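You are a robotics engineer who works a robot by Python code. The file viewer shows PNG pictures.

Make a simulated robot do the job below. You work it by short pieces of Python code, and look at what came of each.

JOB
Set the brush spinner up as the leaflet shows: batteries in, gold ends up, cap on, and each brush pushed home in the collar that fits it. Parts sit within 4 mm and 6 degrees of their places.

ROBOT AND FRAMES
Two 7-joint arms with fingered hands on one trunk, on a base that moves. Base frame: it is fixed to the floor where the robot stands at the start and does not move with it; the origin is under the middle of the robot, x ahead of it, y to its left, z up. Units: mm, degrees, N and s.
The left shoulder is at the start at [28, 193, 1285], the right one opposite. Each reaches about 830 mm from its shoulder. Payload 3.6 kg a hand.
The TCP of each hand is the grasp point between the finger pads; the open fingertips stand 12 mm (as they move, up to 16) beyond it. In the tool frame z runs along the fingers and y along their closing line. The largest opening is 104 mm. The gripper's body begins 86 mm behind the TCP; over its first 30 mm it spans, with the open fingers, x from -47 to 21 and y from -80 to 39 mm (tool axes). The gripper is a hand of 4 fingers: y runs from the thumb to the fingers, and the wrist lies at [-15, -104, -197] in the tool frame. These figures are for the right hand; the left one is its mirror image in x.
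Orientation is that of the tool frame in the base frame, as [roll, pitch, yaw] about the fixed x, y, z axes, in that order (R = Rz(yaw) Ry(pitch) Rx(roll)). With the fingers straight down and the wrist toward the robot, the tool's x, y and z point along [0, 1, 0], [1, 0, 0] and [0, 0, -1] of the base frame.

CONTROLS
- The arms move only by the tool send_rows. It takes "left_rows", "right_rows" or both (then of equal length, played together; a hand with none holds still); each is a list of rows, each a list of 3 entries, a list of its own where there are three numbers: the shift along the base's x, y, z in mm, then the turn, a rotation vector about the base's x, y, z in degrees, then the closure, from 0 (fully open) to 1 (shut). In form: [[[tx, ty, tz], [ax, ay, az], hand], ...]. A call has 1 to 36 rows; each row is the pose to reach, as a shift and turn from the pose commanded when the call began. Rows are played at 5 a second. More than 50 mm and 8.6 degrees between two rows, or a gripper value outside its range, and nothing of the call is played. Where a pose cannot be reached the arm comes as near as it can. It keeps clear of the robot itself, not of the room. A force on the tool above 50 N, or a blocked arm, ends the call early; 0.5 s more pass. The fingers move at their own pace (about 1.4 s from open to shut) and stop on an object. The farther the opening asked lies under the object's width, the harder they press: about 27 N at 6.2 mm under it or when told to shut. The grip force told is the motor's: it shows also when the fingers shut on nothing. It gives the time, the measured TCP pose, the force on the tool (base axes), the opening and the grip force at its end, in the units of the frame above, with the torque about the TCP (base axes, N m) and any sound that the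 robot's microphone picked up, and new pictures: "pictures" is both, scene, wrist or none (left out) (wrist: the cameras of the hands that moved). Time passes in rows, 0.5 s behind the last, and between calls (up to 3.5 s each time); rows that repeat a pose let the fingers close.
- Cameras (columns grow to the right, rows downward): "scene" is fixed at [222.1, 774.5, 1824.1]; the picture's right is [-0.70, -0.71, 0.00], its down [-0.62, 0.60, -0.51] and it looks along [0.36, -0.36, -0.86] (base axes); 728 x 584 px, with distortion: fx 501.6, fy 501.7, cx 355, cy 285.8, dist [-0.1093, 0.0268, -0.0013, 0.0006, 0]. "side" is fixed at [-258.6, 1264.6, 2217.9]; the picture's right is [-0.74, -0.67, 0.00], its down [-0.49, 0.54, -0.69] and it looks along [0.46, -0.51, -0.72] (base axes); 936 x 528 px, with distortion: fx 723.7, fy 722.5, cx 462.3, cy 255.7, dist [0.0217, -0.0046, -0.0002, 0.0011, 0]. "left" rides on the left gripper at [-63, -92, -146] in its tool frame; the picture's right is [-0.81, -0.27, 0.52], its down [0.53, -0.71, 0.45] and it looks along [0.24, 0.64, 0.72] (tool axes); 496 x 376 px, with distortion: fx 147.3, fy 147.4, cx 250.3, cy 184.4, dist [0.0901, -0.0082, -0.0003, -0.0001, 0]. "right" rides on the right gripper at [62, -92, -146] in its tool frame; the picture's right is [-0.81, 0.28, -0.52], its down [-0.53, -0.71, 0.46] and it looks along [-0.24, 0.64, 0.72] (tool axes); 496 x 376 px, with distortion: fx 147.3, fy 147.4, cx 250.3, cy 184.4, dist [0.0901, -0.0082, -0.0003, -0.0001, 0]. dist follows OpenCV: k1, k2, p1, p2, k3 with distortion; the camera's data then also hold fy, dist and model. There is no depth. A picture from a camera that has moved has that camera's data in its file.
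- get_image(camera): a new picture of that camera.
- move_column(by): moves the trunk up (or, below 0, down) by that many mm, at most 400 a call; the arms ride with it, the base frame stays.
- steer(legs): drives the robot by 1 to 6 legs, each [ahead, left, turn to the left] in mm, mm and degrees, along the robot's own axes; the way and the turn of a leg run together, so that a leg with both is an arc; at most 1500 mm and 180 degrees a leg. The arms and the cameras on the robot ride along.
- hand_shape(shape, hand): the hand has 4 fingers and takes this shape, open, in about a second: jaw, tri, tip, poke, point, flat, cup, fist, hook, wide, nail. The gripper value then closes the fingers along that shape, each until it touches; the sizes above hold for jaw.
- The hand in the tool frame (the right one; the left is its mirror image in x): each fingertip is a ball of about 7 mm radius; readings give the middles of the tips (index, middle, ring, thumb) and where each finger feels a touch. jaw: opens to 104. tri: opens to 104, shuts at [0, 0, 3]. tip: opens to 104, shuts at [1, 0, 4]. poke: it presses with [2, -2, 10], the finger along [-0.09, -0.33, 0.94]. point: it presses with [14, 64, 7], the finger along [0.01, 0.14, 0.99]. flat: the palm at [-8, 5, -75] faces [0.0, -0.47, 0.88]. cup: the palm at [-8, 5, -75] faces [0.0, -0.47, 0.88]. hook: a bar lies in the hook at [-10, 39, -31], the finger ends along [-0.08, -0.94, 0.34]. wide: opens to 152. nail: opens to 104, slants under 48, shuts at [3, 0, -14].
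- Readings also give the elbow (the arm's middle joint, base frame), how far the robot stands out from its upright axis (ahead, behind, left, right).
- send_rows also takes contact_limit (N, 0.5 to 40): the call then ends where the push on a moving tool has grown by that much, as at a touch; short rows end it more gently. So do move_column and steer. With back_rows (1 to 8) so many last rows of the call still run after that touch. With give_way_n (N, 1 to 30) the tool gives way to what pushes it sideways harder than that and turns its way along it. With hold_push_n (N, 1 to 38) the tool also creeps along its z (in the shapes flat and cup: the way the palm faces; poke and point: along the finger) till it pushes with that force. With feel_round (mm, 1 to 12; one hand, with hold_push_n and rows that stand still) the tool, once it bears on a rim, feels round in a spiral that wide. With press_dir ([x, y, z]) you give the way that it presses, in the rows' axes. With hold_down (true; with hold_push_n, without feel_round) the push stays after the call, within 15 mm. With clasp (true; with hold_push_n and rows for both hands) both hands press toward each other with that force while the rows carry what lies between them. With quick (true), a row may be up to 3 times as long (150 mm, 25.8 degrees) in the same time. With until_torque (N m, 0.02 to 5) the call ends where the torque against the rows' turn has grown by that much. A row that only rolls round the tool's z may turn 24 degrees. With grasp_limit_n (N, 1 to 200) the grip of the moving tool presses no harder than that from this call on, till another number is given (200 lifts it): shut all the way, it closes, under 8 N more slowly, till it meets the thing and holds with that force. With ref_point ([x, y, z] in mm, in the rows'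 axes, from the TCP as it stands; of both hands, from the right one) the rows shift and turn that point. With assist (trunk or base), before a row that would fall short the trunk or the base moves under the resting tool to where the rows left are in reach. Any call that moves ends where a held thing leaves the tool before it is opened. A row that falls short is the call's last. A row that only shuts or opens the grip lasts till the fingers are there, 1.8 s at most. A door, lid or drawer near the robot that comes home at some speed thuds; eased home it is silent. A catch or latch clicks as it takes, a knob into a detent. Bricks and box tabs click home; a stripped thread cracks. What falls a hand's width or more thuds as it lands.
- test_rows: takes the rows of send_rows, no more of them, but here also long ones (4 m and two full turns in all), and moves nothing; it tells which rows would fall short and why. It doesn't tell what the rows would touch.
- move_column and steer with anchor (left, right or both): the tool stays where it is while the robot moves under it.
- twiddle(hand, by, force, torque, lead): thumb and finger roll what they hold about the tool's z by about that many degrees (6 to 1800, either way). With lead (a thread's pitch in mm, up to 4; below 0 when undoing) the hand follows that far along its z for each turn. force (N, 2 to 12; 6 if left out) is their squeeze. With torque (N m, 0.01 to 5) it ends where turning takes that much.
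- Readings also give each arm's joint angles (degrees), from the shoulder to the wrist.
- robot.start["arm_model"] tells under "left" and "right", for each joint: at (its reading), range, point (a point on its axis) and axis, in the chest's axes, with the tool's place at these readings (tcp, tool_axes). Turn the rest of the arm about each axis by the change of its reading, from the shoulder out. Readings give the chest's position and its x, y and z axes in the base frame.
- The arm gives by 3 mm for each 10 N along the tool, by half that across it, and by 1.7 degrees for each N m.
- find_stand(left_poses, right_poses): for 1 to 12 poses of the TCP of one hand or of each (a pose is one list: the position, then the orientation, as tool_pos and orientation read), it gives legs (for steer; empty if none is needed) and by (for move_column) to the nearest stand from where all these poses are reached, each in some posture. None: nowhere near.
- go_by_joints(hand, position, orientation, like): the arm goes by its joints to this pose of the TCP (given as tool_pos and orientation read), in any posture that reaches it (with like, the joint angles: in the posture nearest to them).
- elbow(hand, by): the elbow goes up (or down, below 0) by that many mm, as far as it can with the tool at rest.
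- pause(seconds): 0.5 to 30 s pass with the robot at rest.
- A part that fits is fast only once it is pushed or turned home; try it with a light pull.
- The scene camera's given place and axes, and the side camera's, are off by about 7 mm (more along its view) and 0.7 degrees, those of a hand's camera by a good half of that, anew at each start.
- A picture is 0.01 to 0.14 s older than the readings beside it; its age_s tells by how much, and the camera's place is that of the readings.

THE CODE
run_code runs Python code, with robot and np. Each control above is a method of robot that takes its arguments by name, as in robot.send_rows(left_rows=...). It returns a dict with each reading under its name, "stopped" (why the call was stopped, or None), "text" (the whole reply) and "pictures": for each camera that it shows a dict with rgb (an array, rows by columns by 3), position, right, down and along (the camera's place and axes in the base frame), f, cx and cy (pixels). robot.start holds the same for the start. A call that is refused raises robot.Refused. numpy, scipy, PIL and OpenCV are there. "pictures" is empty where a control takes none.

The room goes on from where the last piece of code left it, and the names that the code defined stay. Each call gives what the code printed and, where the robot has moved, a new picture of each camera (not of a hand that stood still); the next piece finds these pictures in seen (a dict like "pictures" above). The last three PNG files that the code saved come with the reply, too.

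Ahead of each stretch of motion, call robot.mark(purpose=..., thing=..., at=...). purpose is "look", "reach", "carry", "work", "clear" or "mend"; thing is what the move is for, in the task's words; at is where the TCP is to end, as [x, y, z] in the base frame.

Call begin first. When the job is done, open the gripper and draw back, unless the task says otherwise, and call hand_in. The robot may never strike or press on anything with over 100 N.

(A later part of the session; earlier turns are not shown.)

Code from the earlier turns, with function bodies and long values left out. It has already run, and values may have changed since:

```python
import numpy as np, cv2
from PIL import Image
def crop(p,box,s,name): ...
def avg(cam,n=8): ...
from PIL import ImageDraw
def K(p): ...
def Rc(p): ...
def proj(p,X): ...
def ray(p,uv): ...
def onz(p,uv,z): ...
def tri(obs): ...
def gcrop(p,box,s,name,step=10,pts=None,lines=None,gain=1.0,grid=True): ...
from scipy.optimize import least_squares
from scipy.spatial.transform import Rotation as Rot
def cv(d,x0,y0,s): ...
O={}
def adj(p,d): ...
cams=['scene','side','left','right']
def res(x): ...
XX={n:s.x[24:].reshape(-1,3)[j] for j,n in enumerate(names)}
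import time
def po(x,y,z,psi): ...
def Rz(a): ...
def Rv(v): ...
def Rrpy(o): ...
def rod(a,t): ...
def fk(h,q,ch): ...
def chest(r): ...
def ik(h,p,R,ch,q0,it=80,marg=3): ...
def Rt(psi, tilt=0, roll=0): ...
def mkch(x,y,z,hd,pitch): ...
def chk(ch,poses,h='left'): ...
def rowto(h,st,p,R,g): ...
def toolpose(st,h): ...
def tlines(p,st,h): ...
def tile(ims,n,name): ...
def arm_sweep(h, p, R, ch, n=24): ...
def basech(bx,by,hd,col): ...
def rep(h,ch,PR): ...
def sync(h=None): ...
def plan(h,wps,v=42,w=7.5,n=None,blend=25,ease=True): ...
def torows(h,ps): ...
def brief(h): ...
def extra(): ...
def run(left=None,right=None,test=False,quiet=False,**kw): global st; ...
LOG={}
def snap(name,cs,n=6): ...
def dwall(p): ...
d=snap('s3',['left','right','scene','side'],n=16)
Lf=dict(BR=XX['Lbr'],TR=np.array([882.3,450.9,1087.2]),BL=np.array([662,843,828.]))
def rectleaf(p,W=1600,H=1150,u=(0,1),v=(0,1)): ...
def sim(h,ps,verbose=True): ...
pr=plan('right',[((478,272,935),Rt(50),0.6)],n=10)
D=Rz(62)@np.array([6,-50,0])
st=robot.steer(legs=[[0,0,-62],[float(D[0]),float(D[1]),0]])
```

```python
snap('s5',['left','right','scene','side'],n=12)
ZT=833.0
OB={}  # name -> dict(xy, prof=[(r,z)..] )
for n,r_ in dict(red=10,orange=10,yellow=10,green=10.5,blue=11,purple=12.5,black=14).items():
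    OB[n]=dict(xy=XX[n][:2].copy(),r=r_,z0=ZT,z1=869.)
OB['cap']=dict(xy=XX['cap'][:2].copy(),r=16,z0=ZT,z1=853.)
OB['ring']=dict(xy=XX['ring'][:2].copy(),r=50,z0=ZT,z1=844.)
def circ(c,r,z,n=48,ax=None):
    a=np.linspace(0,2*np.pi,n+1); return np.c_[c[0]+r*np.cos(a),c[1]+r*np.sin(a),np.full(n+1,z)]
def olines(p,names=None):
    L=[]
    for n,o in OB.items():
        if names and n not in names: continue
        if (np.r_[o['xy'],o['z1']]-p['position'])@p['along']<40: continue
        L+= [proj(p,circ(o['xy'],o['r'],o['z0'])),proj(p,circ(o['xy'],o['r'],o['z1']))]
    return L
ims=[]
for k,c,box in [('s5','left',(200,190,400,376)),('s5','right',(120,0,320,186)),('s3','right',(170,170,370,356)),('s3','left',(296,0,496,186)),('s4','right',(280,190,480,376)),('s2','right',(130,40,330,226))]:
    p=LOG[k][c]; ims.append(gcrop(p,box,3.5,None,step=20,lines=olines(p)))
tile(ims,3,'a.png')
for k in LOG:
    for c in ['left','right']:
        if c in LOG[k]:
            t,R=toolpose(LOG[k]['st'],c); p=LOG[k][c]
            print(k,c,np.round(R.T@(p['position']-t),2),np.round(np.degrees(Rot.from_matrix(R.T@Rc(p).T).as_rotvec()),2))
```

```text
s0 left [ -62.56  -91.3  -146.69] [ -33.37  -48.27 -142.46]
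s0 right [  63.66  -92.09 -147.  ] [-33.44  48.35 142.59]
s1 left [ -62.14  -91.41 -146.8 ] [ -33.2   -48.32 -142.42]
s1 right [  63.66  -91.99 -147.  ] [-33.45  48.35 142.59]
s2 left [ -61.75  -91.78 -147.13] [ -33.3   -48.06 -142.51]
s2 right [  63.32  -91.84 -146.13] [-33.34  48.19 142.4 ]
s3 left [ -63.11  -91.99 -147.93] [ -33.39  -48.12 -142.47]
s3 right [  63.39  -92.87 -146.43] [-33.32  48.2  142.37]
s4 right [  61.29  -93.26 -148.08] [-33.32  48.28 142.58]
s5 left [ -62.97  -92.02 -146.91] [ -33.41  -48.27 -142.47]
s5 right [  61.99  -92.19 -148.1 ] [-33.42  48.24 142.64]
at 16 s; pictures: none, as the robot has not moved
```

View /workdir/runs/start0/a.png

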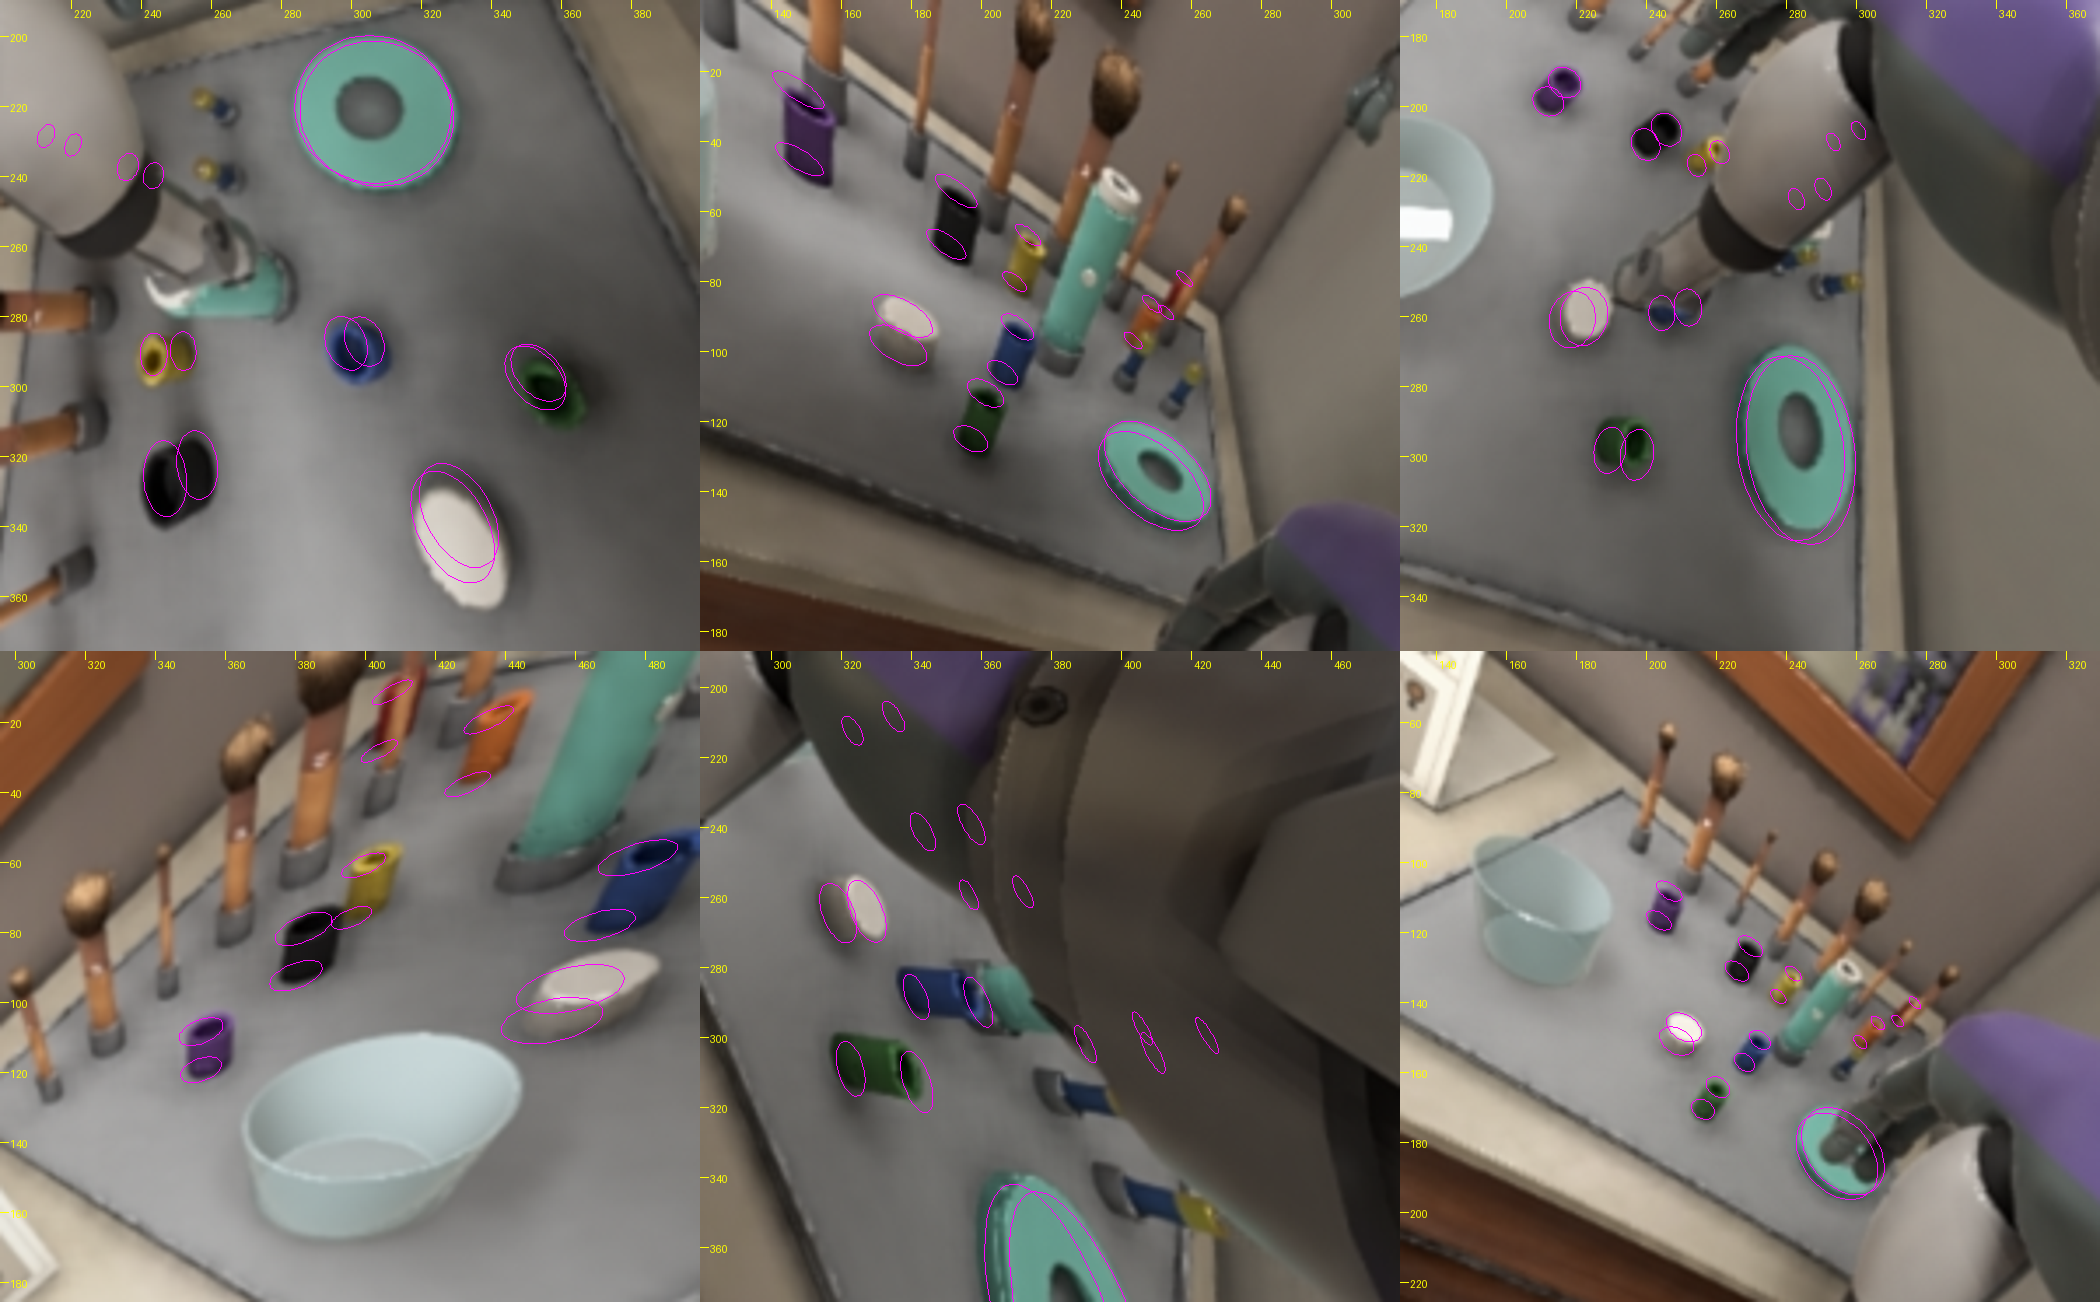

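```python
def cvt(d,x0,y0,s,ox=0,oy=0): return {k:(x0+(v[0]-ox)/s-.5,y0+(v[1]-oy)/s-.5) for k,v in d.items()}
PO={('s0',c):dict(O[c]) for c in cams}
PO['s0','scene'].update(cv(dict(do=(284,550),dr=(203,633)),180,290,4.5))
PO['s5','left']=cvt(dict(ring=(369,108),blue=(352,353),green=(545,386),yellow=(153,360),black=(163,486),cap=(461,548),bat1=(201,99),bat2=(205,170)),200,190,3.5)
PO['s5','right']=cvt(dict(purple=(809,103),black=(963,200),yellow=(1031,238),blue=(1019,330),green=(987,397),cap=(910,320),ring=(1159,470),sp=(1121,183),bat1=(1195,368),orange=(1152,305),b4=(1034,33),b5=(1116,83),b6=(1172,174),b7=(1233,212)),120,0,3.5,700,0)
PO['s3','right']=cvt(dict(purple=(1564,81),black=(1664,128),yellow=(1716,147),cap=(1587,311),green=(1636,447),ring=(1801,431),bat1=(1857,281)),170,170,3.5,1400,0)
PO['s3','left']=cvt(dict(purple=(458,644),black=(636,459),yellow=(741,353),orange=(962,94),blue=(1240,337),cap=(1126,556),b1=(132,570),b2=(246,435),b3=(376,349),b4=(517,178)),280,0,6)
PO['s3','left'].update(cvt(dict(dk=(785,272),dp=(675,349),db=(570,423),dy=(374,570),do=(280,637),dr=(189,707),pbr=(747,107),pfr=(1330,675),sock=(879,583)),190,180,6))
PO['s4','right']=cvt(dict(cap=(867,904),green=(912,1070),blue=(978,995)),280,190,3.5,700,651)
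PO['s2','right']=cvt(dict(purple=(1669,895),black=(1749,948),yellow=(1791,978),blue=(1759,1043),green=(1716,1089),cap=(1685,1028),sp=(1850,968),b1=(1667,738),b2=(1726,776),b3=(1771,838),b4=(1824,868),b5=(1873,901),b6=(1905,947),b7=(1948,979)),130,40,3.5,1400,651)
def adjc(p,d):
    # correction in the camera's own axes
    q=dict(p); R=Rc(p); Q=Rv(d[3:]).T@R
    q['right'],q['down'],q['along']=Q; q['position']=p['position']+R.T@d[:3]; return q
keys=list(PO); names=sorted({n for k in keys for n in PO[k] if sum(n in PO[x] for x in keys)>1})
X0=np.array([tri([(LOG[k[0]][k[1]],PO[k][n]) for k in keys if n in PO[k]])[0] for n in names])
hk=[k for k in keys if k[1] in('left','right')]
def res(x,sn=0.6):
    r=[];X=x[24+6*len(hk):].reshape(-1,3)
    for k in keys:
        i=cams.index(k[1]); d=x[6*i:6*i+6]
        if k in hk: j=hk.index(k); e=x[24+6*j:30+6*j]; d=d+e; r+=list(e[:3]/sn)+list(e[3:]/0.1)
        q=adjc(LOG[k[0]][k[1]],d); idx=[j for j,n in enumerate(names) if n in PO[k]]
        r+=list(((proj(q,X[idx])-np.array([PO[k][names[j]] for j in idx]))/0.4).ravel())
    for i in range(4):
        s_=(5,0.5) if i<2 else (2.5,0.3); d=x[6*i:6*i+6]
        r+=list(d[:3]/s_[0])+list(d[3:]/s_[1])
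    return np.array(r)
for sn in [0.6,5]:
    s=least_squares(res,np.r_[np.zeros(24+6*len(hk)),X0.ravel()],loss='soft_l1',args=(sn,))
    print(np.round(s.x[:24].reshape(4,6),2), np.sqrt(np.mean(s.fun**2)))
    for j,k in enumerate(hk):
        e=s.x[24+6*j:30+6*j]; R=Rc(LOG[k[0]][k[1]]); print(k,np.round(R.T@e[:3],1),np.round(R.T@e[3:],2))
    XX={n:s.x[24+6*len(hk):].reshape(-1,3)[j] for j,n in enumerate(names)}
    print({n:list(np.round(XX[n],1)) for n in ['red','b7','green','dk','dr','purple']})
```

```text
[[ 0.53 -1.91  0.21 -0.19 -0.2   0.12]
 [ 5.52 -1.04  2.67  0.08 -0.14 -0.51]
 [ 0.06 -1.23  7.87  0.01 -0.05  0.07]
 [ 1.44  3.99 -5.01  0.33  0.09  0.1 ]] 0.7469882160705771
('s0', 'left') [ 0.1 -0.1 -0.1] [ 0.06  0.03 -0.04]
('s0', 'right') [-0.1 -0.4  0.2] [-0.08  0.01  0.  ]
('s5', 'left') [-0.2  0.2  0.2] [0.02 0.02 0.03]
('s5', 'right') [-0.1  0.2  0. ] [0.04 0.06 0.11]
('s3', 'right') [ 0.1 -0.1  0.1] [-0.01 -0.05 -0.13]
('s3', 'left') [ 0.4  0.2 -0.1] [-0.04 -0.05 -0.  ]
('s4', 'right') [-0.3  0.1 -0.5] [0.05 0.16 0.03]
('s2', 'right') [0.1 0.  0.2] [ 0.01 -0.13  0.03]
{'red': [np.float64(979.6), np.float64(-21.7), np.float64(869.9)], 'b7': [np.float64(930.7), np.float64(-22.9), np.float64(950.4)], 'green': [np.float64(644.9), np.float64(90.6), np.float64(867.6)], 'dk': [np.float64(610.9), np.float64(488.9), np.float64(837.2)], 'dr': [np.float64(584.4), np.float64(787.7), np.float64(835.9)], 'purple': [np.float64(808.4), np.float64(250.3), np.float64(868.6)]}
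[[-1.33 -0.73 -0.27 -0.16 -0.2   0.18]
 [ 3.34  0.1   0.73  0.08 -0.12 -0.46]
 [-0.53  0.05  4.6   0.13 -0.    0.08]
 [ 0.59  0.87 -3.24  0.06  0.05  0.05]] 0.7062914478278148
('s0', 'left') [ 3.4  1.8 -3.8] [ 0.07  0.02 -0.04]
('s0', 'right') [-2.2 -0.9  3. ] [-0.03  0.02  0.02]
('s5', 'left') [ 1.  -0.4 -1. ] [-0.02 -0.01  0.02]
('s5', 'right') [-3.9  1.3  2.3] [0.01 0.03 0.05]
('s3', 'right') [-0.4 -0.2  0.9] [ 0.05 -0.03 -0.14]
('s3', 'left') [ 4.5  2.1 -3.4] [-0.06 -0.    0.  ]
('s4', 'right') [ 0.7 -1.  -3. ] [0.01 0.01 0.01]
('s2', 'right') [-1.5  0.2  3.7] [ 0.   -0.05  0.02]
{'red': [np.float64(981.4), np.float64(-21.6), np.float64(868.4)], 'b7': [np.float64(932.0), np.float64(-22.4), np.float64(949.6)], 'green': [np.float64(645.5), np.float64(92.1), np.float64(866.8)], 'dk': [np.float64(612.2), np.float64(490.5), np.float64(836.2)], 'dr': [np.float64(586.3), np.float64(789.8), np.float64(833.9)], 'purple': [np.float64(809.4), np.float64(251.7), np.float64(867.9)]}
at 16 s; pictures: none, as the robot has not moved
```

```python
from scipy.ndimage import map_coordinates, gaussian_filter1d
import scipy.sparse as sps
s=least_squares(res,np.r_[np.zeros(24+6*len(hk)),X0.ravel()],loss='soft_l1',args=(0.6,))
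XX={n:s.x[24+6*len(hk):].reshape(-1,3)[j] for j,n in enumerate(names)}
# ---- parameter store
PV={};PS={}   # value, (prior mean, sigma)
def par(n,v,sig=20.):
    PV[n]=float(v); PS[n]=(float(v),sig)
for i,c in enumerate(cams):
    for j in range(6):
        par(f'{c}.{j}',0,((5,.5) if i<2 else (3,.35))[j//3]); PV[f'{c}.{j}']=s.x[6*i+j]
def cam(key,V=None):
    V=PV if V is None else V
    k,c=key; d=np.array([V[f'{c}.{j}']+V.get(f'{k}.{c}.{j}',0) for j in range(6)])
    return adjc(LOG[k][c],d)
def addview(key):
    if key[1] in('left','right') and f'{key[0]}.{key[1]}.0' not in PV:
        for j in range(6): par(f'{key[0]}.{key[1]}.{j}',0,(0.5,0.08)[j//3])
def frame(A):
    A=np.array(A,float); A/=np.linalg.norm(A); e1=np.array([1.,0,0])-A[0]*A; e1/=np.linalg.norm(e1); return e1,np.cross(A,e1),A
# feature: dict(fn=V->(B,A,r0,h0,r1,h1), kind, test)
def fpts(g,th,t):
    B,A,r0,h0,r1,h1=g; e1,e2,A=frame(A); r=r0+(r1-r0)*t; h=h0+(h1-h0)*t
    return np.array(B)+np.outer(r*np.cos(th),e1)+np.outer(r*np.sin(th),e2)+np.outer(h,A)
def fsample(p,g,kind,dens=1.5):
    B,A,r0,h0,r1,h1=g; e1,e2,A=frame(A); c=p['position']-np.array(B); cx,cy,cz=c@e1,c@e2,c@A
    D=np.hypot(cx,cy); az=np.arctan2(cy,cx); out=[]
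    if (np.array(B)+A*h1-p['position'])@p['along']<0.3*np.linalg.norm(np.array(B)+A*h1-p['position']): return None
    k=(r1-r0)/(h1-h0) if abs(h1-h0)>1e-6 else 0; cs=(r0+k*(cz-h0))/max(D,1e-6); al=np.arccos(np.clip(cs,-1,1))
    def arc(a0,a1,t):
        th=np.linspace(a0,a1,30); uv=proj(p,fpts(g,th,np.full(30,t))); L=np.linalg.norm(np.diff(uv,axis=0),axis=1).sum()
        n=int(np.clip(L/dens,0,80)); 
        if n<1: return
        th=a0+(a1-a0)*(np.arange(n)+.5)/n; tt=np.full(n,float(t))
        u=proj(p,fpts(g,th,tt)); tg=proj(p,fpts(g,th+1e-3,tt))-u; ce=proj(p,np.array(B)+A*(h0+(h1-h0)*t))
        out.append((th,tt,u,tg,u-ce))
    def side(a):
        uv=proj(p,fpts(g,np.array([a,a]),np.array([0,1.]))); n=int(np.clip(np.linalg.norm(uv[1]-uv[0])/dens,0,60))
        if n<1: return
        tt=(np.arange(n)+.5)/n; th=np.full(n,a); u=proj(p,fpts(g,th,tt)); tg=proj(p,fpts(g,th,tt+1e-3))-u
        ce=proj(p,np.array(B)+np.outer(h0+(h1-h0)*tt,A)); out.append((th,tt,u,tg,u-ce))
    if 's' in kind and abs(cs)<1: side(az+al); side(az-al)
    if 'b' in kind and al>0.1: arc(az-al,az+al,0)
    if 't' in kind: arc(az+al,az+2*np.pi-al,1)
    if 'n' in kind: arc(az-1.2,az+1.2,1)
    if 'f' in kind: arc(az+np.pi-1.2,az+np.pi+1.2,1)
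    if 'c' in kind: arc(0,2*np.pi,1)
    if not out: return None
    th,tt,u,tg,ow=[np.concatenate(a) for a in zip(*out)]
    n=np.c_[tg[:,1],-tg[:,0]]; n/=np.linalg.norm(n,axis=1)[:,None]+1e-12; n*=np.sign((n*ow).sum(1))[:,None]
    return th,tt,u,n
def samp(img,uv):
    return np.stack([map_coordinates(img[...,k],[uv[...,1],uv[...,0]],order=3,mode='nearest',prefilter=False) for k in range(3)],-1)
def fedges(p,g,kind,test,rng=2.0,mg=6):
    S_=fsample(p,g,kind)
    if S_ is None: return None
    th,tt,u,n=S_; H,W=p['rgb'].shape[:2]
    ok=(u[:,0]>3)&(u[:,0]<W-4)&(u[:,1]>3)&(u[:,1]<H-4); th,tt,u,n=th[ok],tt[ok],u[ok],n[ok]
    if len(th)==0: return None
    img=p['f32']; ss=np.arange(-rng-.5,rng+.51,0.125)
    pr=samp(img,u[:,None,:]+ss[None,:,None]*n[:,None,:]); gr=np.linalg.norm(pr[:,8:]-pr[:,:-8],axis=2); sm=ss[4:-4]
    k=gr.argmax(1); ok=(k>0)&(k<len(sm)-1)&(gr.max(1)>mg)
    m=u+sm[k][:,None]*n; ci=samp(img,m-1.5*n); co=samp(img,m+1.5*n)
    if test is not None: ok&=test(ci,co)
    if ok.sum()==0: return None
    return th[ok],tt[ok],m[ok],n[ok]
def hsv(c):
    h=cv2.cvtColor(np.clip(c,0,255).astype(np.float32).reshape(-1,1,3)/255,cv2.COLOR_RGB2HSV).reshape(-1,3); return h[:,0],h[:,1],h[:,2]
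HUE=dict(red=358,orange=22,yellow=50,green=115,blue=222,purple=280,teal=160,wood=26)
def iscol(c,n,smin=0.33):
    h,s_,v=hsv(c)
    if n=='black': return v<0.2
    return (np.abs((h-HUE[n]+180)%360-180)<(14 if n in('red','orange','yellow','wood') else 25))&(s_>smin)
def isgrey(c,vmin=0.25):
    h,s_,v=hsv(c); return (s_<0.2)&(v>vmin)
def t_col(n,smin=0.33): return lambda ci,co: iscol(ci,n,smin)&isgrey(co)
def t_hole(n): return lambda ci,co: (ci.sum(1)<0.8*co.sum(1))&iscol(co,n)
def t_dot(n): return lambda ci,co: (ci.sum(1)<0.85*co.sum(1))&isgrey(co,0.55)&(iscol(ci,n,0.2) if n!='black' else (hsv(ci)[2]<0.5))
FE={}
UP=(0,0,1.)
COL=['red','orange','yellow','green','blue','purple','black']
par('zt',833,5); par('hc',36,5); par('zp',837,5)
for n,r_,ri in zip(COL,[10,10,10,10.5,11,12.5,14],[3,4,5,6.5,8,9.5,11]):
    par(n+'.x',XX[n][0]);par(n+'.y',XX[n][1]);par(n+'.r',r_,3);par(n+'.ri',ri,3)
    FE[n]=dict(fn=lambda V,n=n:((V[n+'.x'],V[n+'.y'],V['zt']),UP,V[n+'.r'],0,V[n+'.r'],V['hc']),kind='sbt',test=t_col(n))
    if n!='black': FE[n+'_h']=dict(fn=lambda V,n=n:((V[n+'.x'],V[n+'.y'],V['zt']),UP,V[n+'.ri'],0,V[n+'.ri'],V['hc']),kind='c',test=t_hole(n),near=400)
par('pl.x',XX['dg'][0]);par('pl.y',XX['dg'][1]);par('pl.a',5.1,3);par('pl.d',50,1);par('dot.r',7,2)
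def plpt(V,u,v):  # u: toward the leaflet from the dot row, v: to the left from the green dot
    a=np.radians(V['pl.a']); return (V['pl.x']+u*np.cos(a)-v*np.sin(a),V['pl.y']+u*np.sin(a)+v*np.cos(a),V['zp'])
for i,n in enumerate(COL):
    FE['dot_'+n]=dict(fn=lambda V,i=i:(plpt(V,0,(3-i)*V['pl.d']),UP,V['dot.r'],0,V['dot.r'],0.3),kind='c',test=t_dot(n))
par('ring.x',XX['ring'][0]);par('ring.y',XX['ring'][1]);par('ring.r',50,5);par('ring.h',12,5);par('ring.ri',21,5)
FE['ring']=dict(fn=lambda V:((V['ring.x'],V['ring.y'],V['zt']),UP,V['ring.r'],0,V['ring.r'],V['ring.h']),kind='t',test=t_col('teal',0.2))
FE['ring_h']=dict(fn=lambda V:((V['ring.x'],V['ring.y'],V['zt']),UP,V['ring.ri'],0,V['ring.ri'],V['ring.h']),kind='n',test=lambda ci,co:iscol(co,'teal',0.2)&isgrey(ci))
par('cap.x',XX['cap'][0]);par('cap.y',XX['cap'][1]);par('cap.r',16,3);par('cap.h',20,5)
FE['cap']=dict(fn=lambda V:((V['cap.x'],V['cap.y'],V['zt']),UP,V['cap.r'],0,V['cap.r'],V['cap.h']),kind='t',test=lambda ci,co:(ci.sum(1)>1.2*co.sum(1))&isgrey(co)&isgrey(ci,.6))
par('sp.x',XX['sp'][0]);par('sp.y',XX['sp'][1]);par('sp.r',16,3)
FE['sp']=dict(fn=lambda V:((V['sp.x'],V['sp.y'],V['zt']),UP,V['sp.r'],25,V['sp.r'],105),kind='s',test=t_col('teal',0.2))
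par('bowl.x',XX['bowl'][0]);par('bowl.y',XX['bowl'][1]);par('bowl.r',46,5);par('bowl.r0',38,5);par('bowl.h',68,5)
FE['bowl']=dict(fn=lambda V:((V['bowl.x'],V['bowl.y'],V['zt']),UP,V['bowl.r0'],0,V['bowl.r'],V['bowl.h']),kind='sbt',test=lambda ci,co:(ci[:,1]-ci[:,0]>co[:,1]-co[:,0]+5)&isgrey(co))
BR=dict(red='b3',orange='b6',yellow='b1',green='b7',blue='b4',purple='b2',black='b5')
for n,r_ in zip(COL,[3,4,5,6.5,8,9.5,11]):
    b=BR[n]; par(b+'.x',XX[b][0]);par(b+'.y',XX[b][1]);par(b+'.r',r_,3)
    FE[b]=dict(fn=lambda V,b=b:((V[b+'.x'],V[b+'.y'],V['zt']),UP,V[b+'.r'],30,V[b+'.r'],70),kind='s',test=t_col('wood',0.3))
VIEWS={}  # key -> feature names
def useview(key,fs): addview(key); VIEWS[key]=list(fs)
class Rec(dict):
    def __init__(s_,V): s_.V=V; s_.used=set()
    def __getitem__(s_,k): s_.used.add(k); return s_.V[k]
    def get(s_,k,d=None):
        if k in s_.V: return s_[k]
        return d
def collect(views,rng):
    obs=[]
    for key,fs in views.items():
        p=cam(key)
        for f in fs:
            F=FE[f]; g=F['fn'](PV)
            if 'near' in F and np.linalg.norm(np.array(g[0])-p['position'])>F['near']: continue
            e=fedges(p,g,F['kind'],F['test'],rng)
            if e is not None and len(e[0])>=3: obs.append((key,f,e))
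    return obs
def solve(views,free=None,rngs=(2.5,1.5,1.0),sig=0.35,verbose=True,extra_res=None):
    for rng in rngs:
        obs=collect(views,rng)
        deps=[]
        for key,f,e in obs:
            R_=Rec(PV); cam(key,R_); FE[f]['fn'](R_); deps.append([k for k in R_.used if free is None or free(k)])
        ex=extra_res or []
        dex=[]
        for fn in ex:
            R_=Rec(PV); fn(R_); dex.append([k for k in R_.used if free is None or free(k)])
        ks=sorted({k for d_ in deps+dex for k in d_}); ix={k:i for i,k in enumerate(ks)}
        for it in range(3):
            H=np.diag([1/PS[k][1]**2 for k in ks]); b=np.array([(PS[k][0]-PV[k])/PS[k][1]**2 for k in ks]); allr=[]
            cc={}
            def getc(key,k):
                if (key,k) not in cc: cc[key,k]=cam(key)
                return cc[key,k]
            for (key,f,(th,tt,m,n)),d_ in zip(obs,deps):
                X=fpts(FE[f]['fn'](PV),th,tt); p=getc(key,None); r0=((proj(p,X)-m)*n).sum(1); J=[]
                for k in d_:
                    PV[k]+=0.01
                    if key[1] in k.split('.'): r1=((proj(getc(key,k),X)-m)*n).sum(1)
                    else: r1=((proj(p,fpts(FE[f]['fn'](PV),th,tt))-m)*n).sum(1)
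                    PV[k]-=0.01; J.append((r1-r0)/0.01)
                allr.append(r0)
                if not d_: continue
                J=np.array(J).T; w=1/(1+(r0/sig)**2)/sig**2*min(1,8/len(r0))**0.5*0.5; i_=[ix[k] for k in d_]
                H[np.ix_(i_,i_)]+=J.T@(J*w[:,None]); b[i_]-=J.T@(w*r0)
            for fn,d_ in zip(ex,dex):
                if not d_: continue
                r0=np.atleast_1d(fn(PV)); J=[]
                for k in d_: PV[k]+=0.01; J.append((np.atleast_1d(fn(PV))-r0)/0.01); PV[k]-=0.01
                J=np.array(J).T; i_=[ix[k] for k in d_]; H[np.ix_(i_,i_)]+=J.T@J; b[i_]-=J.T@r0
            dx=np.linalg.solve(H,b)
            for k,v in zip(ks,dx): PV[k]+=v
    SD=dict(zip(ks,np.sqrt(np.diag(np.linalg.inv(H)))))
    if verbose: print('edges',sum(map(len,allr)),'mad %.2f'%np.median(np.abs(np.concatenate(allr))))
    return SD,obs
def show(ks,SD=None):
    print('  '.join('%s=%.2f%s'%(k,PV[k],'(%.2f)'%SD[k] if SD and k in SD else '') for k in ks))
def overlay(key,box,s_,fs=None,obs=None,name=None,gain=1.0):
    p=cam(key); im=gcrop(p,box,s_,None,step=10 if box[2]-box[0]<130 else 20,gain=gain); d=ImageDraw.Draw(im); x0,y0=int(round(box[0])),int(round(box[1]))
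    for f in (fs or VIEWS[key]):
        S_=fsample(p,FE[f]['fn'](PV),FE[f]['kind'],dens=1.0)
        if S_ is None: continue
        for u in S_[2]:
            X,Y=(u[0]-x0+.5)*s_,(u[1]-y0+.5)*s_; d.rectangle([X-.5,Y-.5,X+.5,Y+.5],fill=(255,0,255))
    for k,f,e in obs or []:
        if k==key:
            for u in e[2]:
                X,Y=(u[0]-x0+.5)*s_,(u[1]-y0+.5)*s_; d.rectangle([X-.5,Y-.5,X+.5,Y+.5],fill=(0,255,0))
    if name: im.save(name)
    return im
ALL=list(FE)
for key in [('s0','scene'),('s0','side'),('s0','left'),('s0','right'),('s2','left'),('s2','right'),('s3','left'),('s3','right'),('s4','right'),('s5','left'),('s5','right')]: useview(key,ALL)
t0=time.time(); SD,obs=solve(VIEWS); print(time.time()-t0)
for c in cams: show([f'{c}.{j}' for j in range(6)],SD)
show(['zt','hc','zp','pl.x','pl.y','pl.a','pl.d','dot.r'],SD)
for n in COL: show([n+e for e in('.x','.y','.r','.ri')]+[BR[n]+e for e in('.x','.y','.r')],SD)
for n in ['ring','cap','sp','bowl']: show([k for k in PV if k.startswith(n+'.')],SD)
tile([overlay(k,b,3.2,obs=obs) for k,b in [(('s5','left'),(200,190,400,376)),(('s5','right'),(120,0,320,186)),(('s3','right'),(120,130,320,316)),(('s3','left'),(296,0,496,186)),(('s4','right'),(280,190,480,376)),(('s0','scene'),(280,90,480,276))]],3,'a.png')
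```

```text
edges 3309 mad 0.13
2.41884708404541
scene.0=0.06(2.77)  scene.1=-0.92(2.65)  scene.2=1.88(2.14)  scene.3=-0.07(0.13)  scene.4=-0.15(0.14)  scene.5=0.08(0.11)
side.0=3.08(3.73)  side.1=1.25(3.40)  side.2=5.95(3.10)  side.3=0.19(0.10)  side.4=-0.05(0.11)  side.5=-0.58(0.12)
left.0=0.34(1.19)  left.1=-2.28(1.15)  left.2=7.28(1.40)  left.3=-0.04(0.09)  left.4=-0.02(0.10)  left.5=-0.05(0.09)
right.0=0.67(1.12)  right.1=0.28(1.09)  right.2=-8.33(1.35)  right.3=0.03(0.08)  right.4=0.18(0.09)  right.5=0.08(0.08)
zt=834.69(1.85)  hc=32.54(0.31)  zp=836.74(1.84)  pl.x=597.50(1.19)  pl.y=636.66(1.13)  pl.a=5.23(0.12)  pl.d=49.95(0.11)  dot.r=7.28(0.08)
red.x=980.27(2.48)  red.y=-23.83(2.33)  red.r=10.88(0.55)  red.ri=3.00  b3.x=900.13(1.25)  b3.y=213.63(1.21)  b3.r=3.86(0.20)
orange.x=886.35(1.29)  orange.y=3.17(1.25)  orange.r=10.99(0.20)  orange.ri=4.00  b6.x=923.82(1.50)  b6.y=34.85(1.35)  b6.r=4.75(0.30)
yellow.x=845.71(1.17)  yellow.y=112.19(1.13)  yellow.r=11.02(0.15)  yellow.ri=5.00  b1.x=885.66(1.32)  b1.y=331.79(1.23)  b1.r=5.74(0.22)
green.x=643.59(0.90)  green.y=91.19(0.85)  green.r=10.68(0.11)  green.ri=6.27(0.29)  b7.x=923.70(2.97)  b7.y=-13.96(3.17)  b7.r=6.58(2.97)
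blue.x=725.48(0.99)  blue.y=91.78(0.96)  blue.r=11.71(0.11)  blue.ri=8.17(0.26)  b4.x=907.92(1.30)  b4.y=154.31(1.22)  b4.r=8.03(0.22)
purple.x=808.26(1.13)  purple.y=250.07(1.09)  purple.r=12.67(0.15)  purple.ri=9.50  b2.x=893.52(1.28)  b2.y=272.37(1.21)  b2.r=8.98(0.20)
black.x=831.63(1.14)  black.y=162.64(1.10)  black.r=14.00(0.13)  black.ri=11.00  b5.x=915.41(1.33)  b5.y=95.30(1.25)  b5.r=10.39(0.23)
ring.x=708.59(1.03)  ring.y=-39.35(0.99)  ring.r=49.91(0.22)  ring.h=13.25(0.46)  ring.ri=21.47(0.30)
cap.x=689.92(0.95)  cap.y=149.60(0.92)  cap.r=15.92(0.18)  cap.h=23.17(0.39)
sp.x=783.15(1.08)  sp.y=67.88(1.04)  sp.r=15.77(0.11)
bowl.x=670.07(0.95)  bowl.y=281.96(0.92)  bowl.r=45.66(0.18)  bowl.r0=34.45(0.24)  bowl.h=69.13(0.40)
at 16 s; pictures: a.png
```

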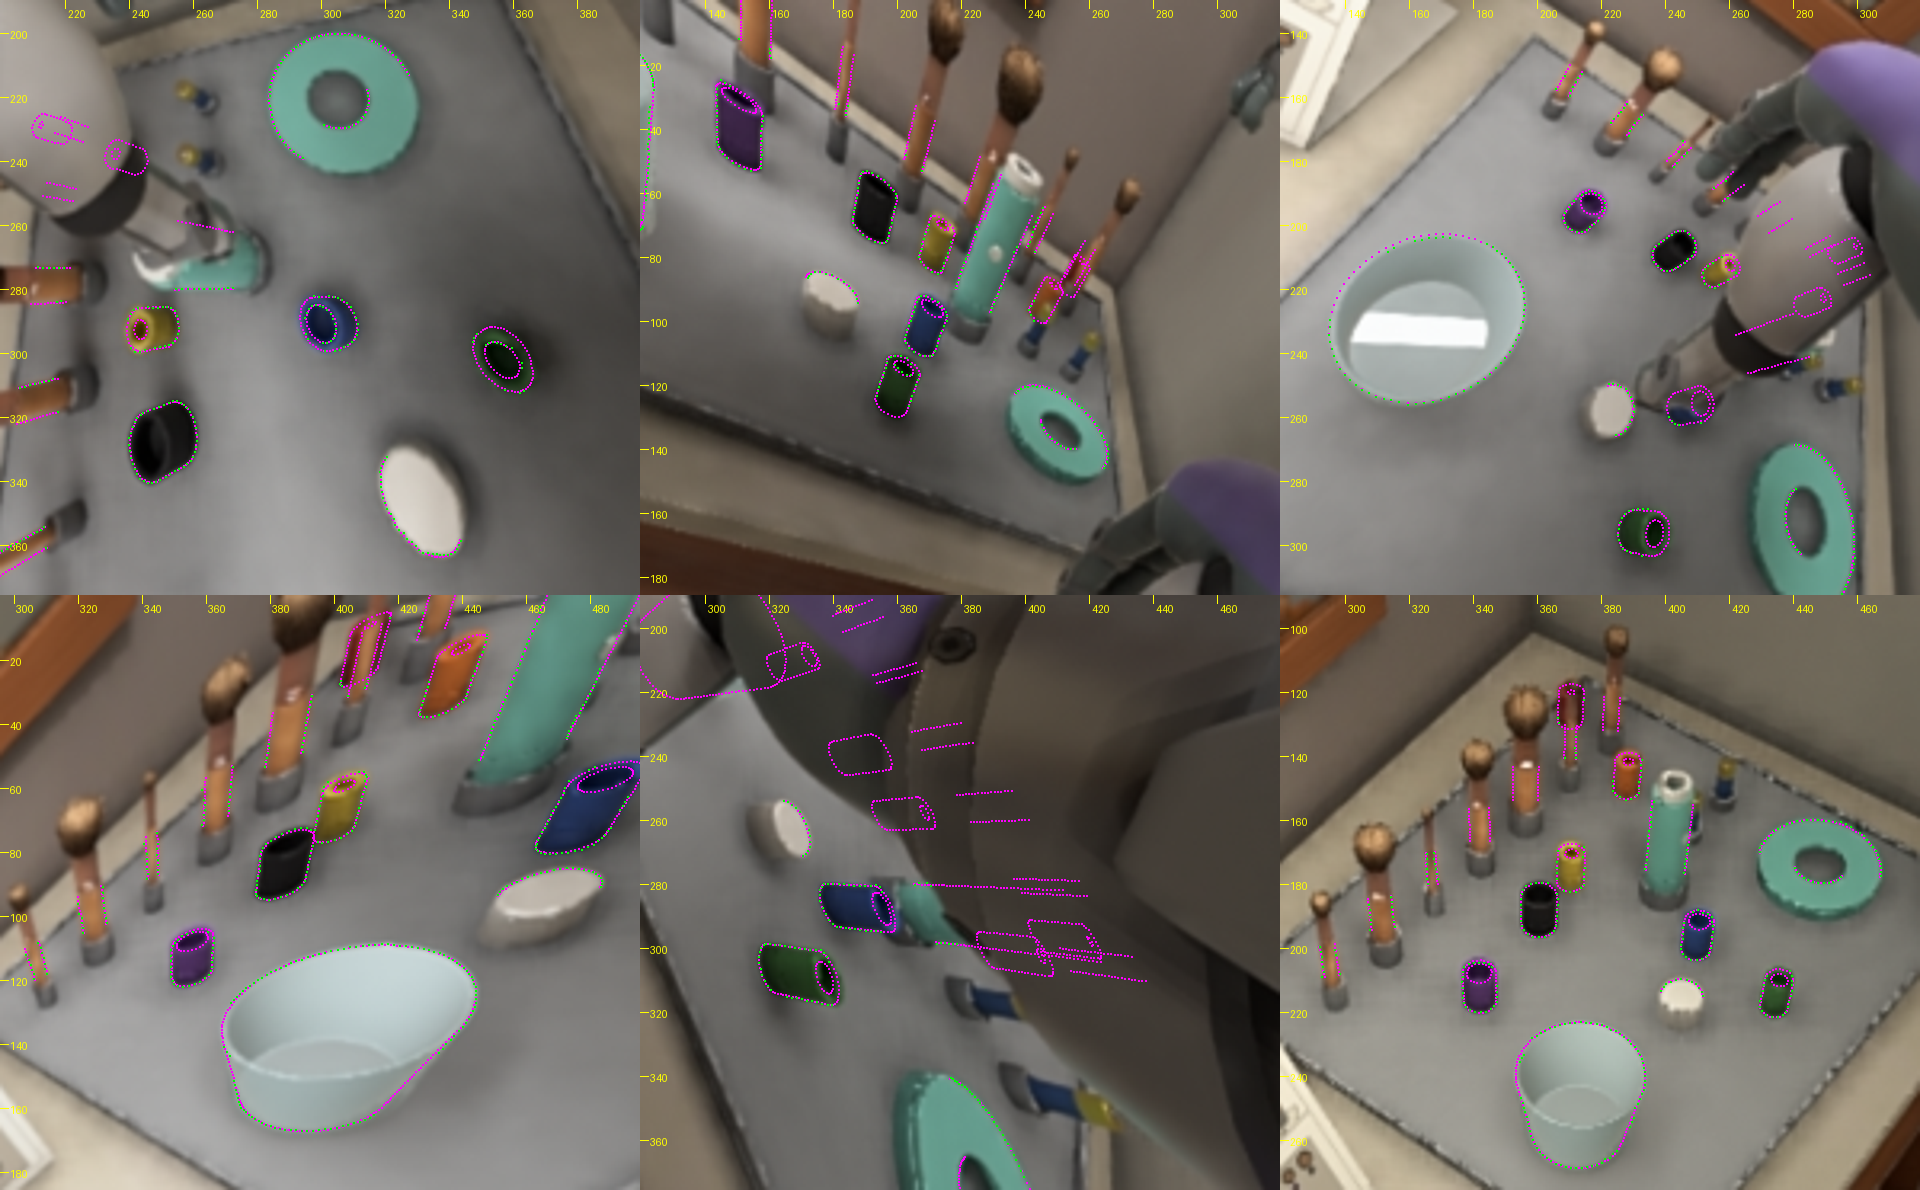

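```python
par('b7.x',930.5,1.0); par('b7.y',-23.7,1.0)
pl=plan('left',[((930,-18,1030),Rt(-71),0.58),((980,-24,1010),Rt(-72),0.6),((980,-24,975),Rt(-72),0.6)],v=36)
sim('left',pl+[(np.array([980,-24,862.]),Rt(-72),0.6)])
robot.mark(purpose='reach',thing='red collar',at=[980,-24,863])
if run(left=pl+[(np.array([980,-24,862.]),Rt(-72),0.6)],test=True):
    run(left=pl); print(st['left_elbow'],st['left_joint angles'],st['left_fingertips'])
    snap('s6',['left','scene','side'],n=12); useview(('s6','left'),ALL)
    overlay(('s6','left'),(200,150,380,320),7,name='a.png')
```

```text
sim q [ 46.  47.  -4.  41.  70. -57. -52.] maxerr 0.0 elbow end [ 707.  204. 1117.] min z 1104 min wall 357
TEST every row is in reach
left 
left pos [980.3 -23.1 975.1] psi -72.0 z [-0.001 -0.004 -1.   ] F [-0.2, -0.2, 0.1] T [0.04, 0.0, 0.01] w 40.8 gf 0.1 | stop: None
   {"left joints allow a turn about the tool's z of": [20.0, -140.0], 'stops so far': 2}
[721.2, 239.0, 1144.9] [44.1, 55.4, -1.7, 59.3, 69.0, -68.8, -36.7] [[-8.5, 27.7, 3.6], [9.5, 28.6, 4.3], [24.6, -7.0, -55.7], [0.6, -29.6, 3.1]]
at 19 s; pictures: scene, left, side, a.png
```

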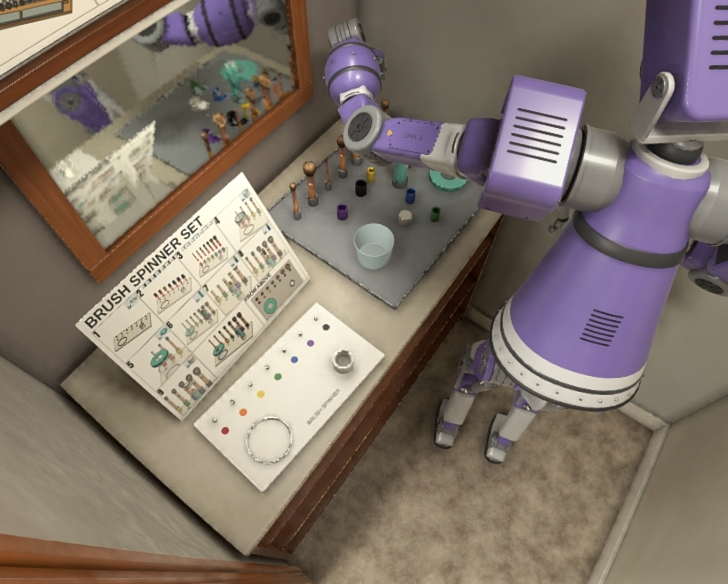

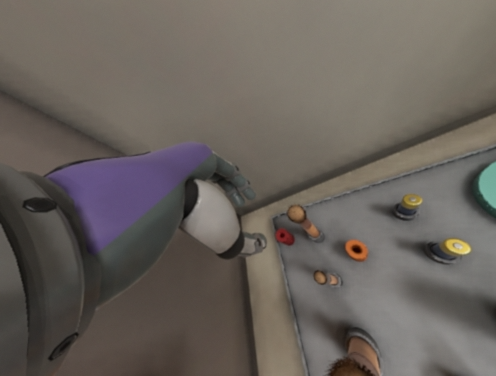

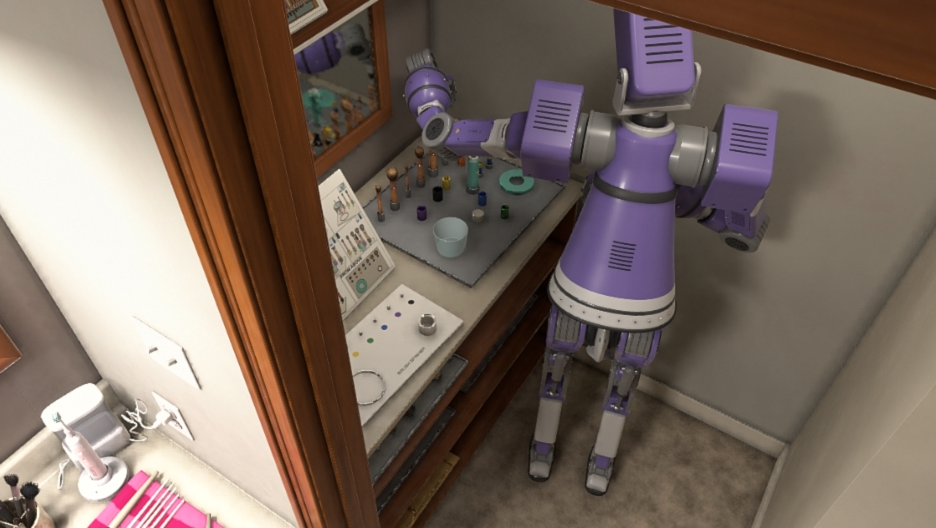

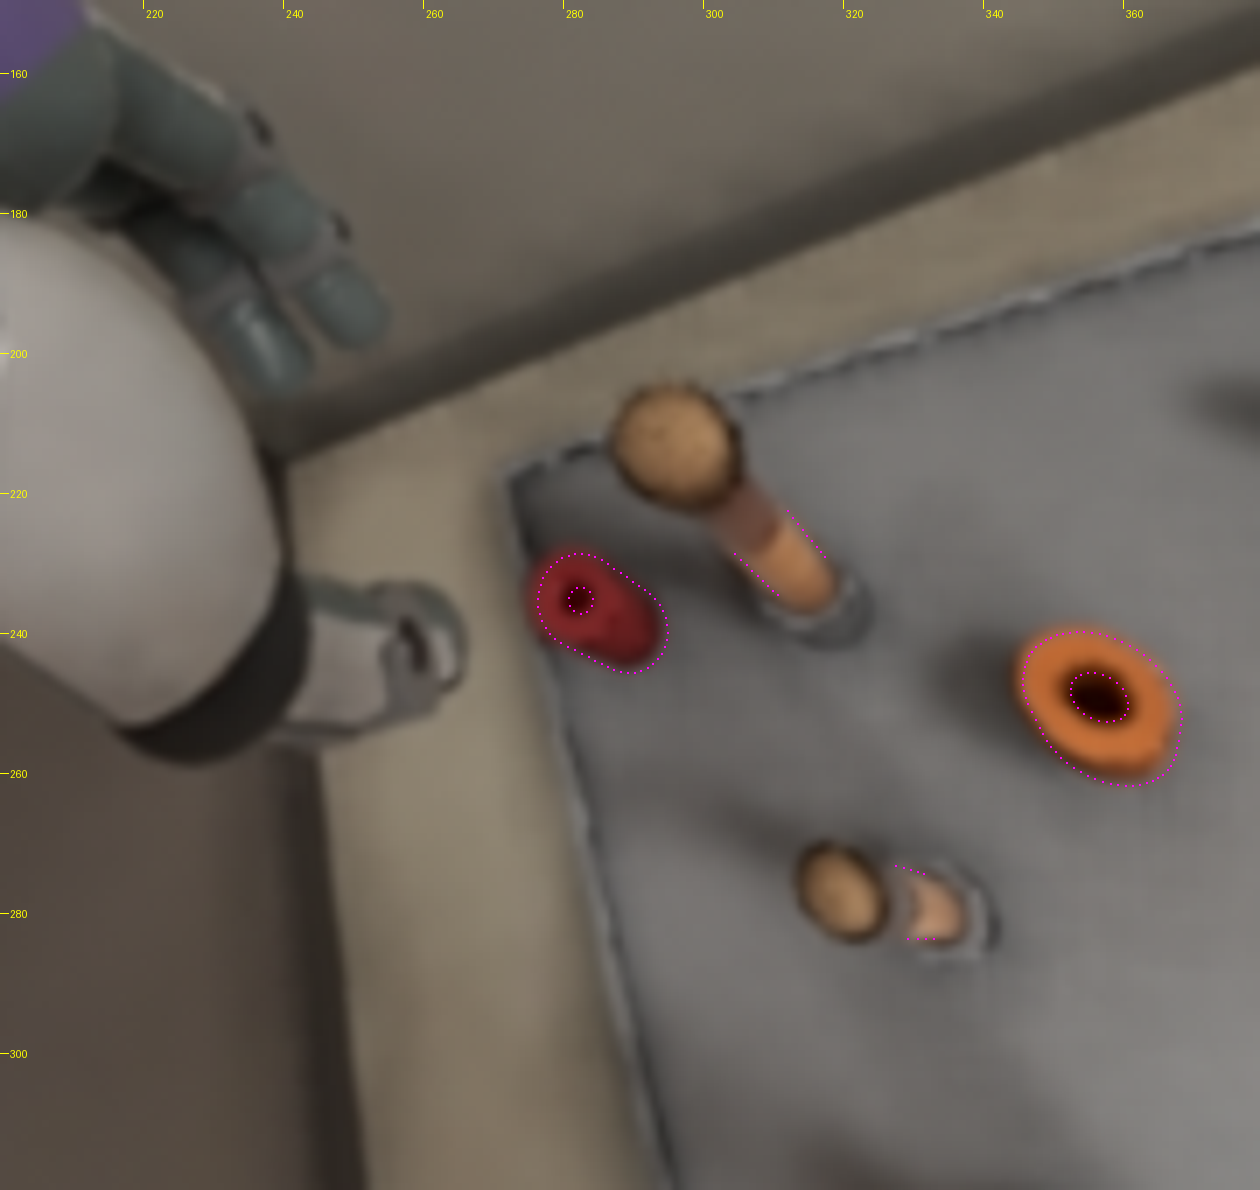

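```python
for b in ['bat1','bat2']:
    par(b+'.x',XX[b][0]);par(b+'.y',XX[b][1])
    FE[b]=dict(fn=lambda V,b=b:((V[b+'.x'],V[b+'.y'],V['zt']),UP,V['bat.r'],V['bat.h']-14,V['bat.r'],V['bat.h']),kind='st',test=t_col('yellow',0.25))
par('bat.r',7.2,1);par('bat.h',48,4)
ALL=list(FE)
for k in VIEWS: VIEWS[k]=list(ALL)
def tipsw(k,h):
    s_=LOG[k]['st']; t,R=toolpose(s_,h); return np.array(s_[h+'_fingertips'])@R.T+t
SD,obs=solve(VIEWS)
def report():
    for c in cams: show([f'{c}.{j}' for j in range(6)],SD)
    show(['zt','hc','zp','pl.x','pl.y','pl.a','pl.d','dot.r'],SD)
    for n in COL: show([n+e for e in('.x','.y','.r','.ri')]+[BR[n]+e for e in('.x','.y','.r')],SD)
    for n in ['ring','cap','sp','bowl','bat']: show([k for k in PV if k.startswith(n)],SD)
report()
ims=[]
for k,h,box in [('s6','left',(220,170,280,260)),('s5','left',(220,160,280,280)),('s0','left',(220,160,280,290)),('s4','right',(225,165,285,255)),('s3','right',(225,160,285,280)),('s0','right',(220,160,280,290))]:
    p=cam((k,h)); T=tipsw(k,h); uv=proj(p,T); L=[]
    for X in T:
        d_=X-p['position']; e1,e2,_=frame(d_); a=np.linspace(0,6.3,30); L.append(proj(p,X+7*(np.outer(np.cos(a),e1)+np.outer(np.sin(a),e2))))
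    ims.append(gcrop(p,(box[0],box[1],box[2],box[1]+70),10,None,pts=uv,lines=L,gain=1.4))
tile(ims,3,'a.png')
```

```text
edges 3493 mad 0.13
scene.0=0.28(2.78)  scene.1=-1.33(2.63)  scene.2=1.93(2.05)  scene.3=-0.08(0.13)  scene.4=-0.15(0.13)  scene.5=0.11(0.10)
side.0=3.12(3.70)  side.1=1.30(3.36)  side.2=6.01(2.90)  side.3=0.20(0.10)  side.4=-0.05(0.11)  side.5=-0.55(0.11)
left.0=0.62(1.11)  left.1=-2.55(1.06)  left.2=7.22(1.37)  left.3=-0.04(0.08)  left.4=-0.02(0.09)  left.5=-0.03(0.08)
right.0=0.80(1.09)  right.1=0.63(1.01)  right.2=-8.42(1.32)  right.3=0.03(0.08)  right.4=0.20(0.08)  right.5=0.10(0.07)
zt=834.69(1.80)  hc=32.55(0.30)  zp=836.74(1.80)  pl.x=597.68(1.09)  pl.y=636.32(0.87)  pl.a=5.21(0.11)  pl.d=49.95(0.10)  dot.r=7.28(0.08)
red.x=980.71(0.95)  red.y=-24.57(1.03)  red.r=10.76(0.33)  red.ri=3.59(0.30)  b3.x=900.15(0.97)  b3.y=213.17(0.86)  b3.r=3.84(0.19)
orange.x=886.23(0.79)  orange.y=2.71(0.85)  orange.r=10.92(0.15)  orange.ri=4.82(0.18)  b6.x=923.77(1.13)  b6.y=34.30(1.05)  b6.r=4.68(0.28)
yellow.x=845.71(0.84)  yellow.y=111.72(0.81)  yellow.r=11.01(0.15)  yellow.ri=5.00  b1.x=885.69(1.11)  b1.y=331.31(0.87)  b1.r=5.73(0.23)
green.x=643.39(0.66)  green.y=90.88(0.61)  green.r=10.63(0.12)  green.ri=6.43(0.29)  b7.x=930.62(0.81)  b7.y=-23.70(0.89)  b7.r=6.41(0.38)
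blue.x=725.45(0.70)  blue.y=91.34(0.68)  blue.r=11.74(0.11)  blue.ri=8.17(0.26)  b4.x=907.92(0.99)  b4.y=153.84(0.88)  b4.r=8.02(0.22)
purple.x=808.25(0.90)  purple.y=249.66(0.76)  purple.r=12.66(0.15)  purple.ri=9.50  b2.x=893.45(1.04)  b2.y=271.91(0.86)  b2.r=8.97(0.20)
black.x=831.64(0.84)  black.y=162.21(0.78)  black.r=14.00(0.13)  black.ri=11.00  b5.x=915.64(0.87)  b5.y=94.73(0.88)  b5.r=10.44(0.20)
ring.x=708.48(0.70)  ring.y=-39.77(0.74)  ring.r=49.94(0.21)  ring.h=13.20(0.45)  ring.ri=21.45(0.29)
cap.x=689.89(0.72)  cap.y=149.22(0.66)  cap.r=15.91(0.18)  cap.h=23.19(0.38)
sp.x=783.11(0.75)  sp.y=67.45(0.75)  sp.r=15.76(0.11)
bowl.x=670.12(0.78)  bowl.y=281.74(0.65)  bowl.r=45.75(0.16)  bowl.r0=34.29(0.24)  bowl.h=69.19(0.38)
bat1.x=818.18(0.73)  bat1.y=-44.28(0.80)  bat2.x=812.39(0.81)  bat2.y=5.41(0.77)  bat.r=6.75(0.12)  bat.h=47.13(0.55)
at 19 s; pictures: a.png
```

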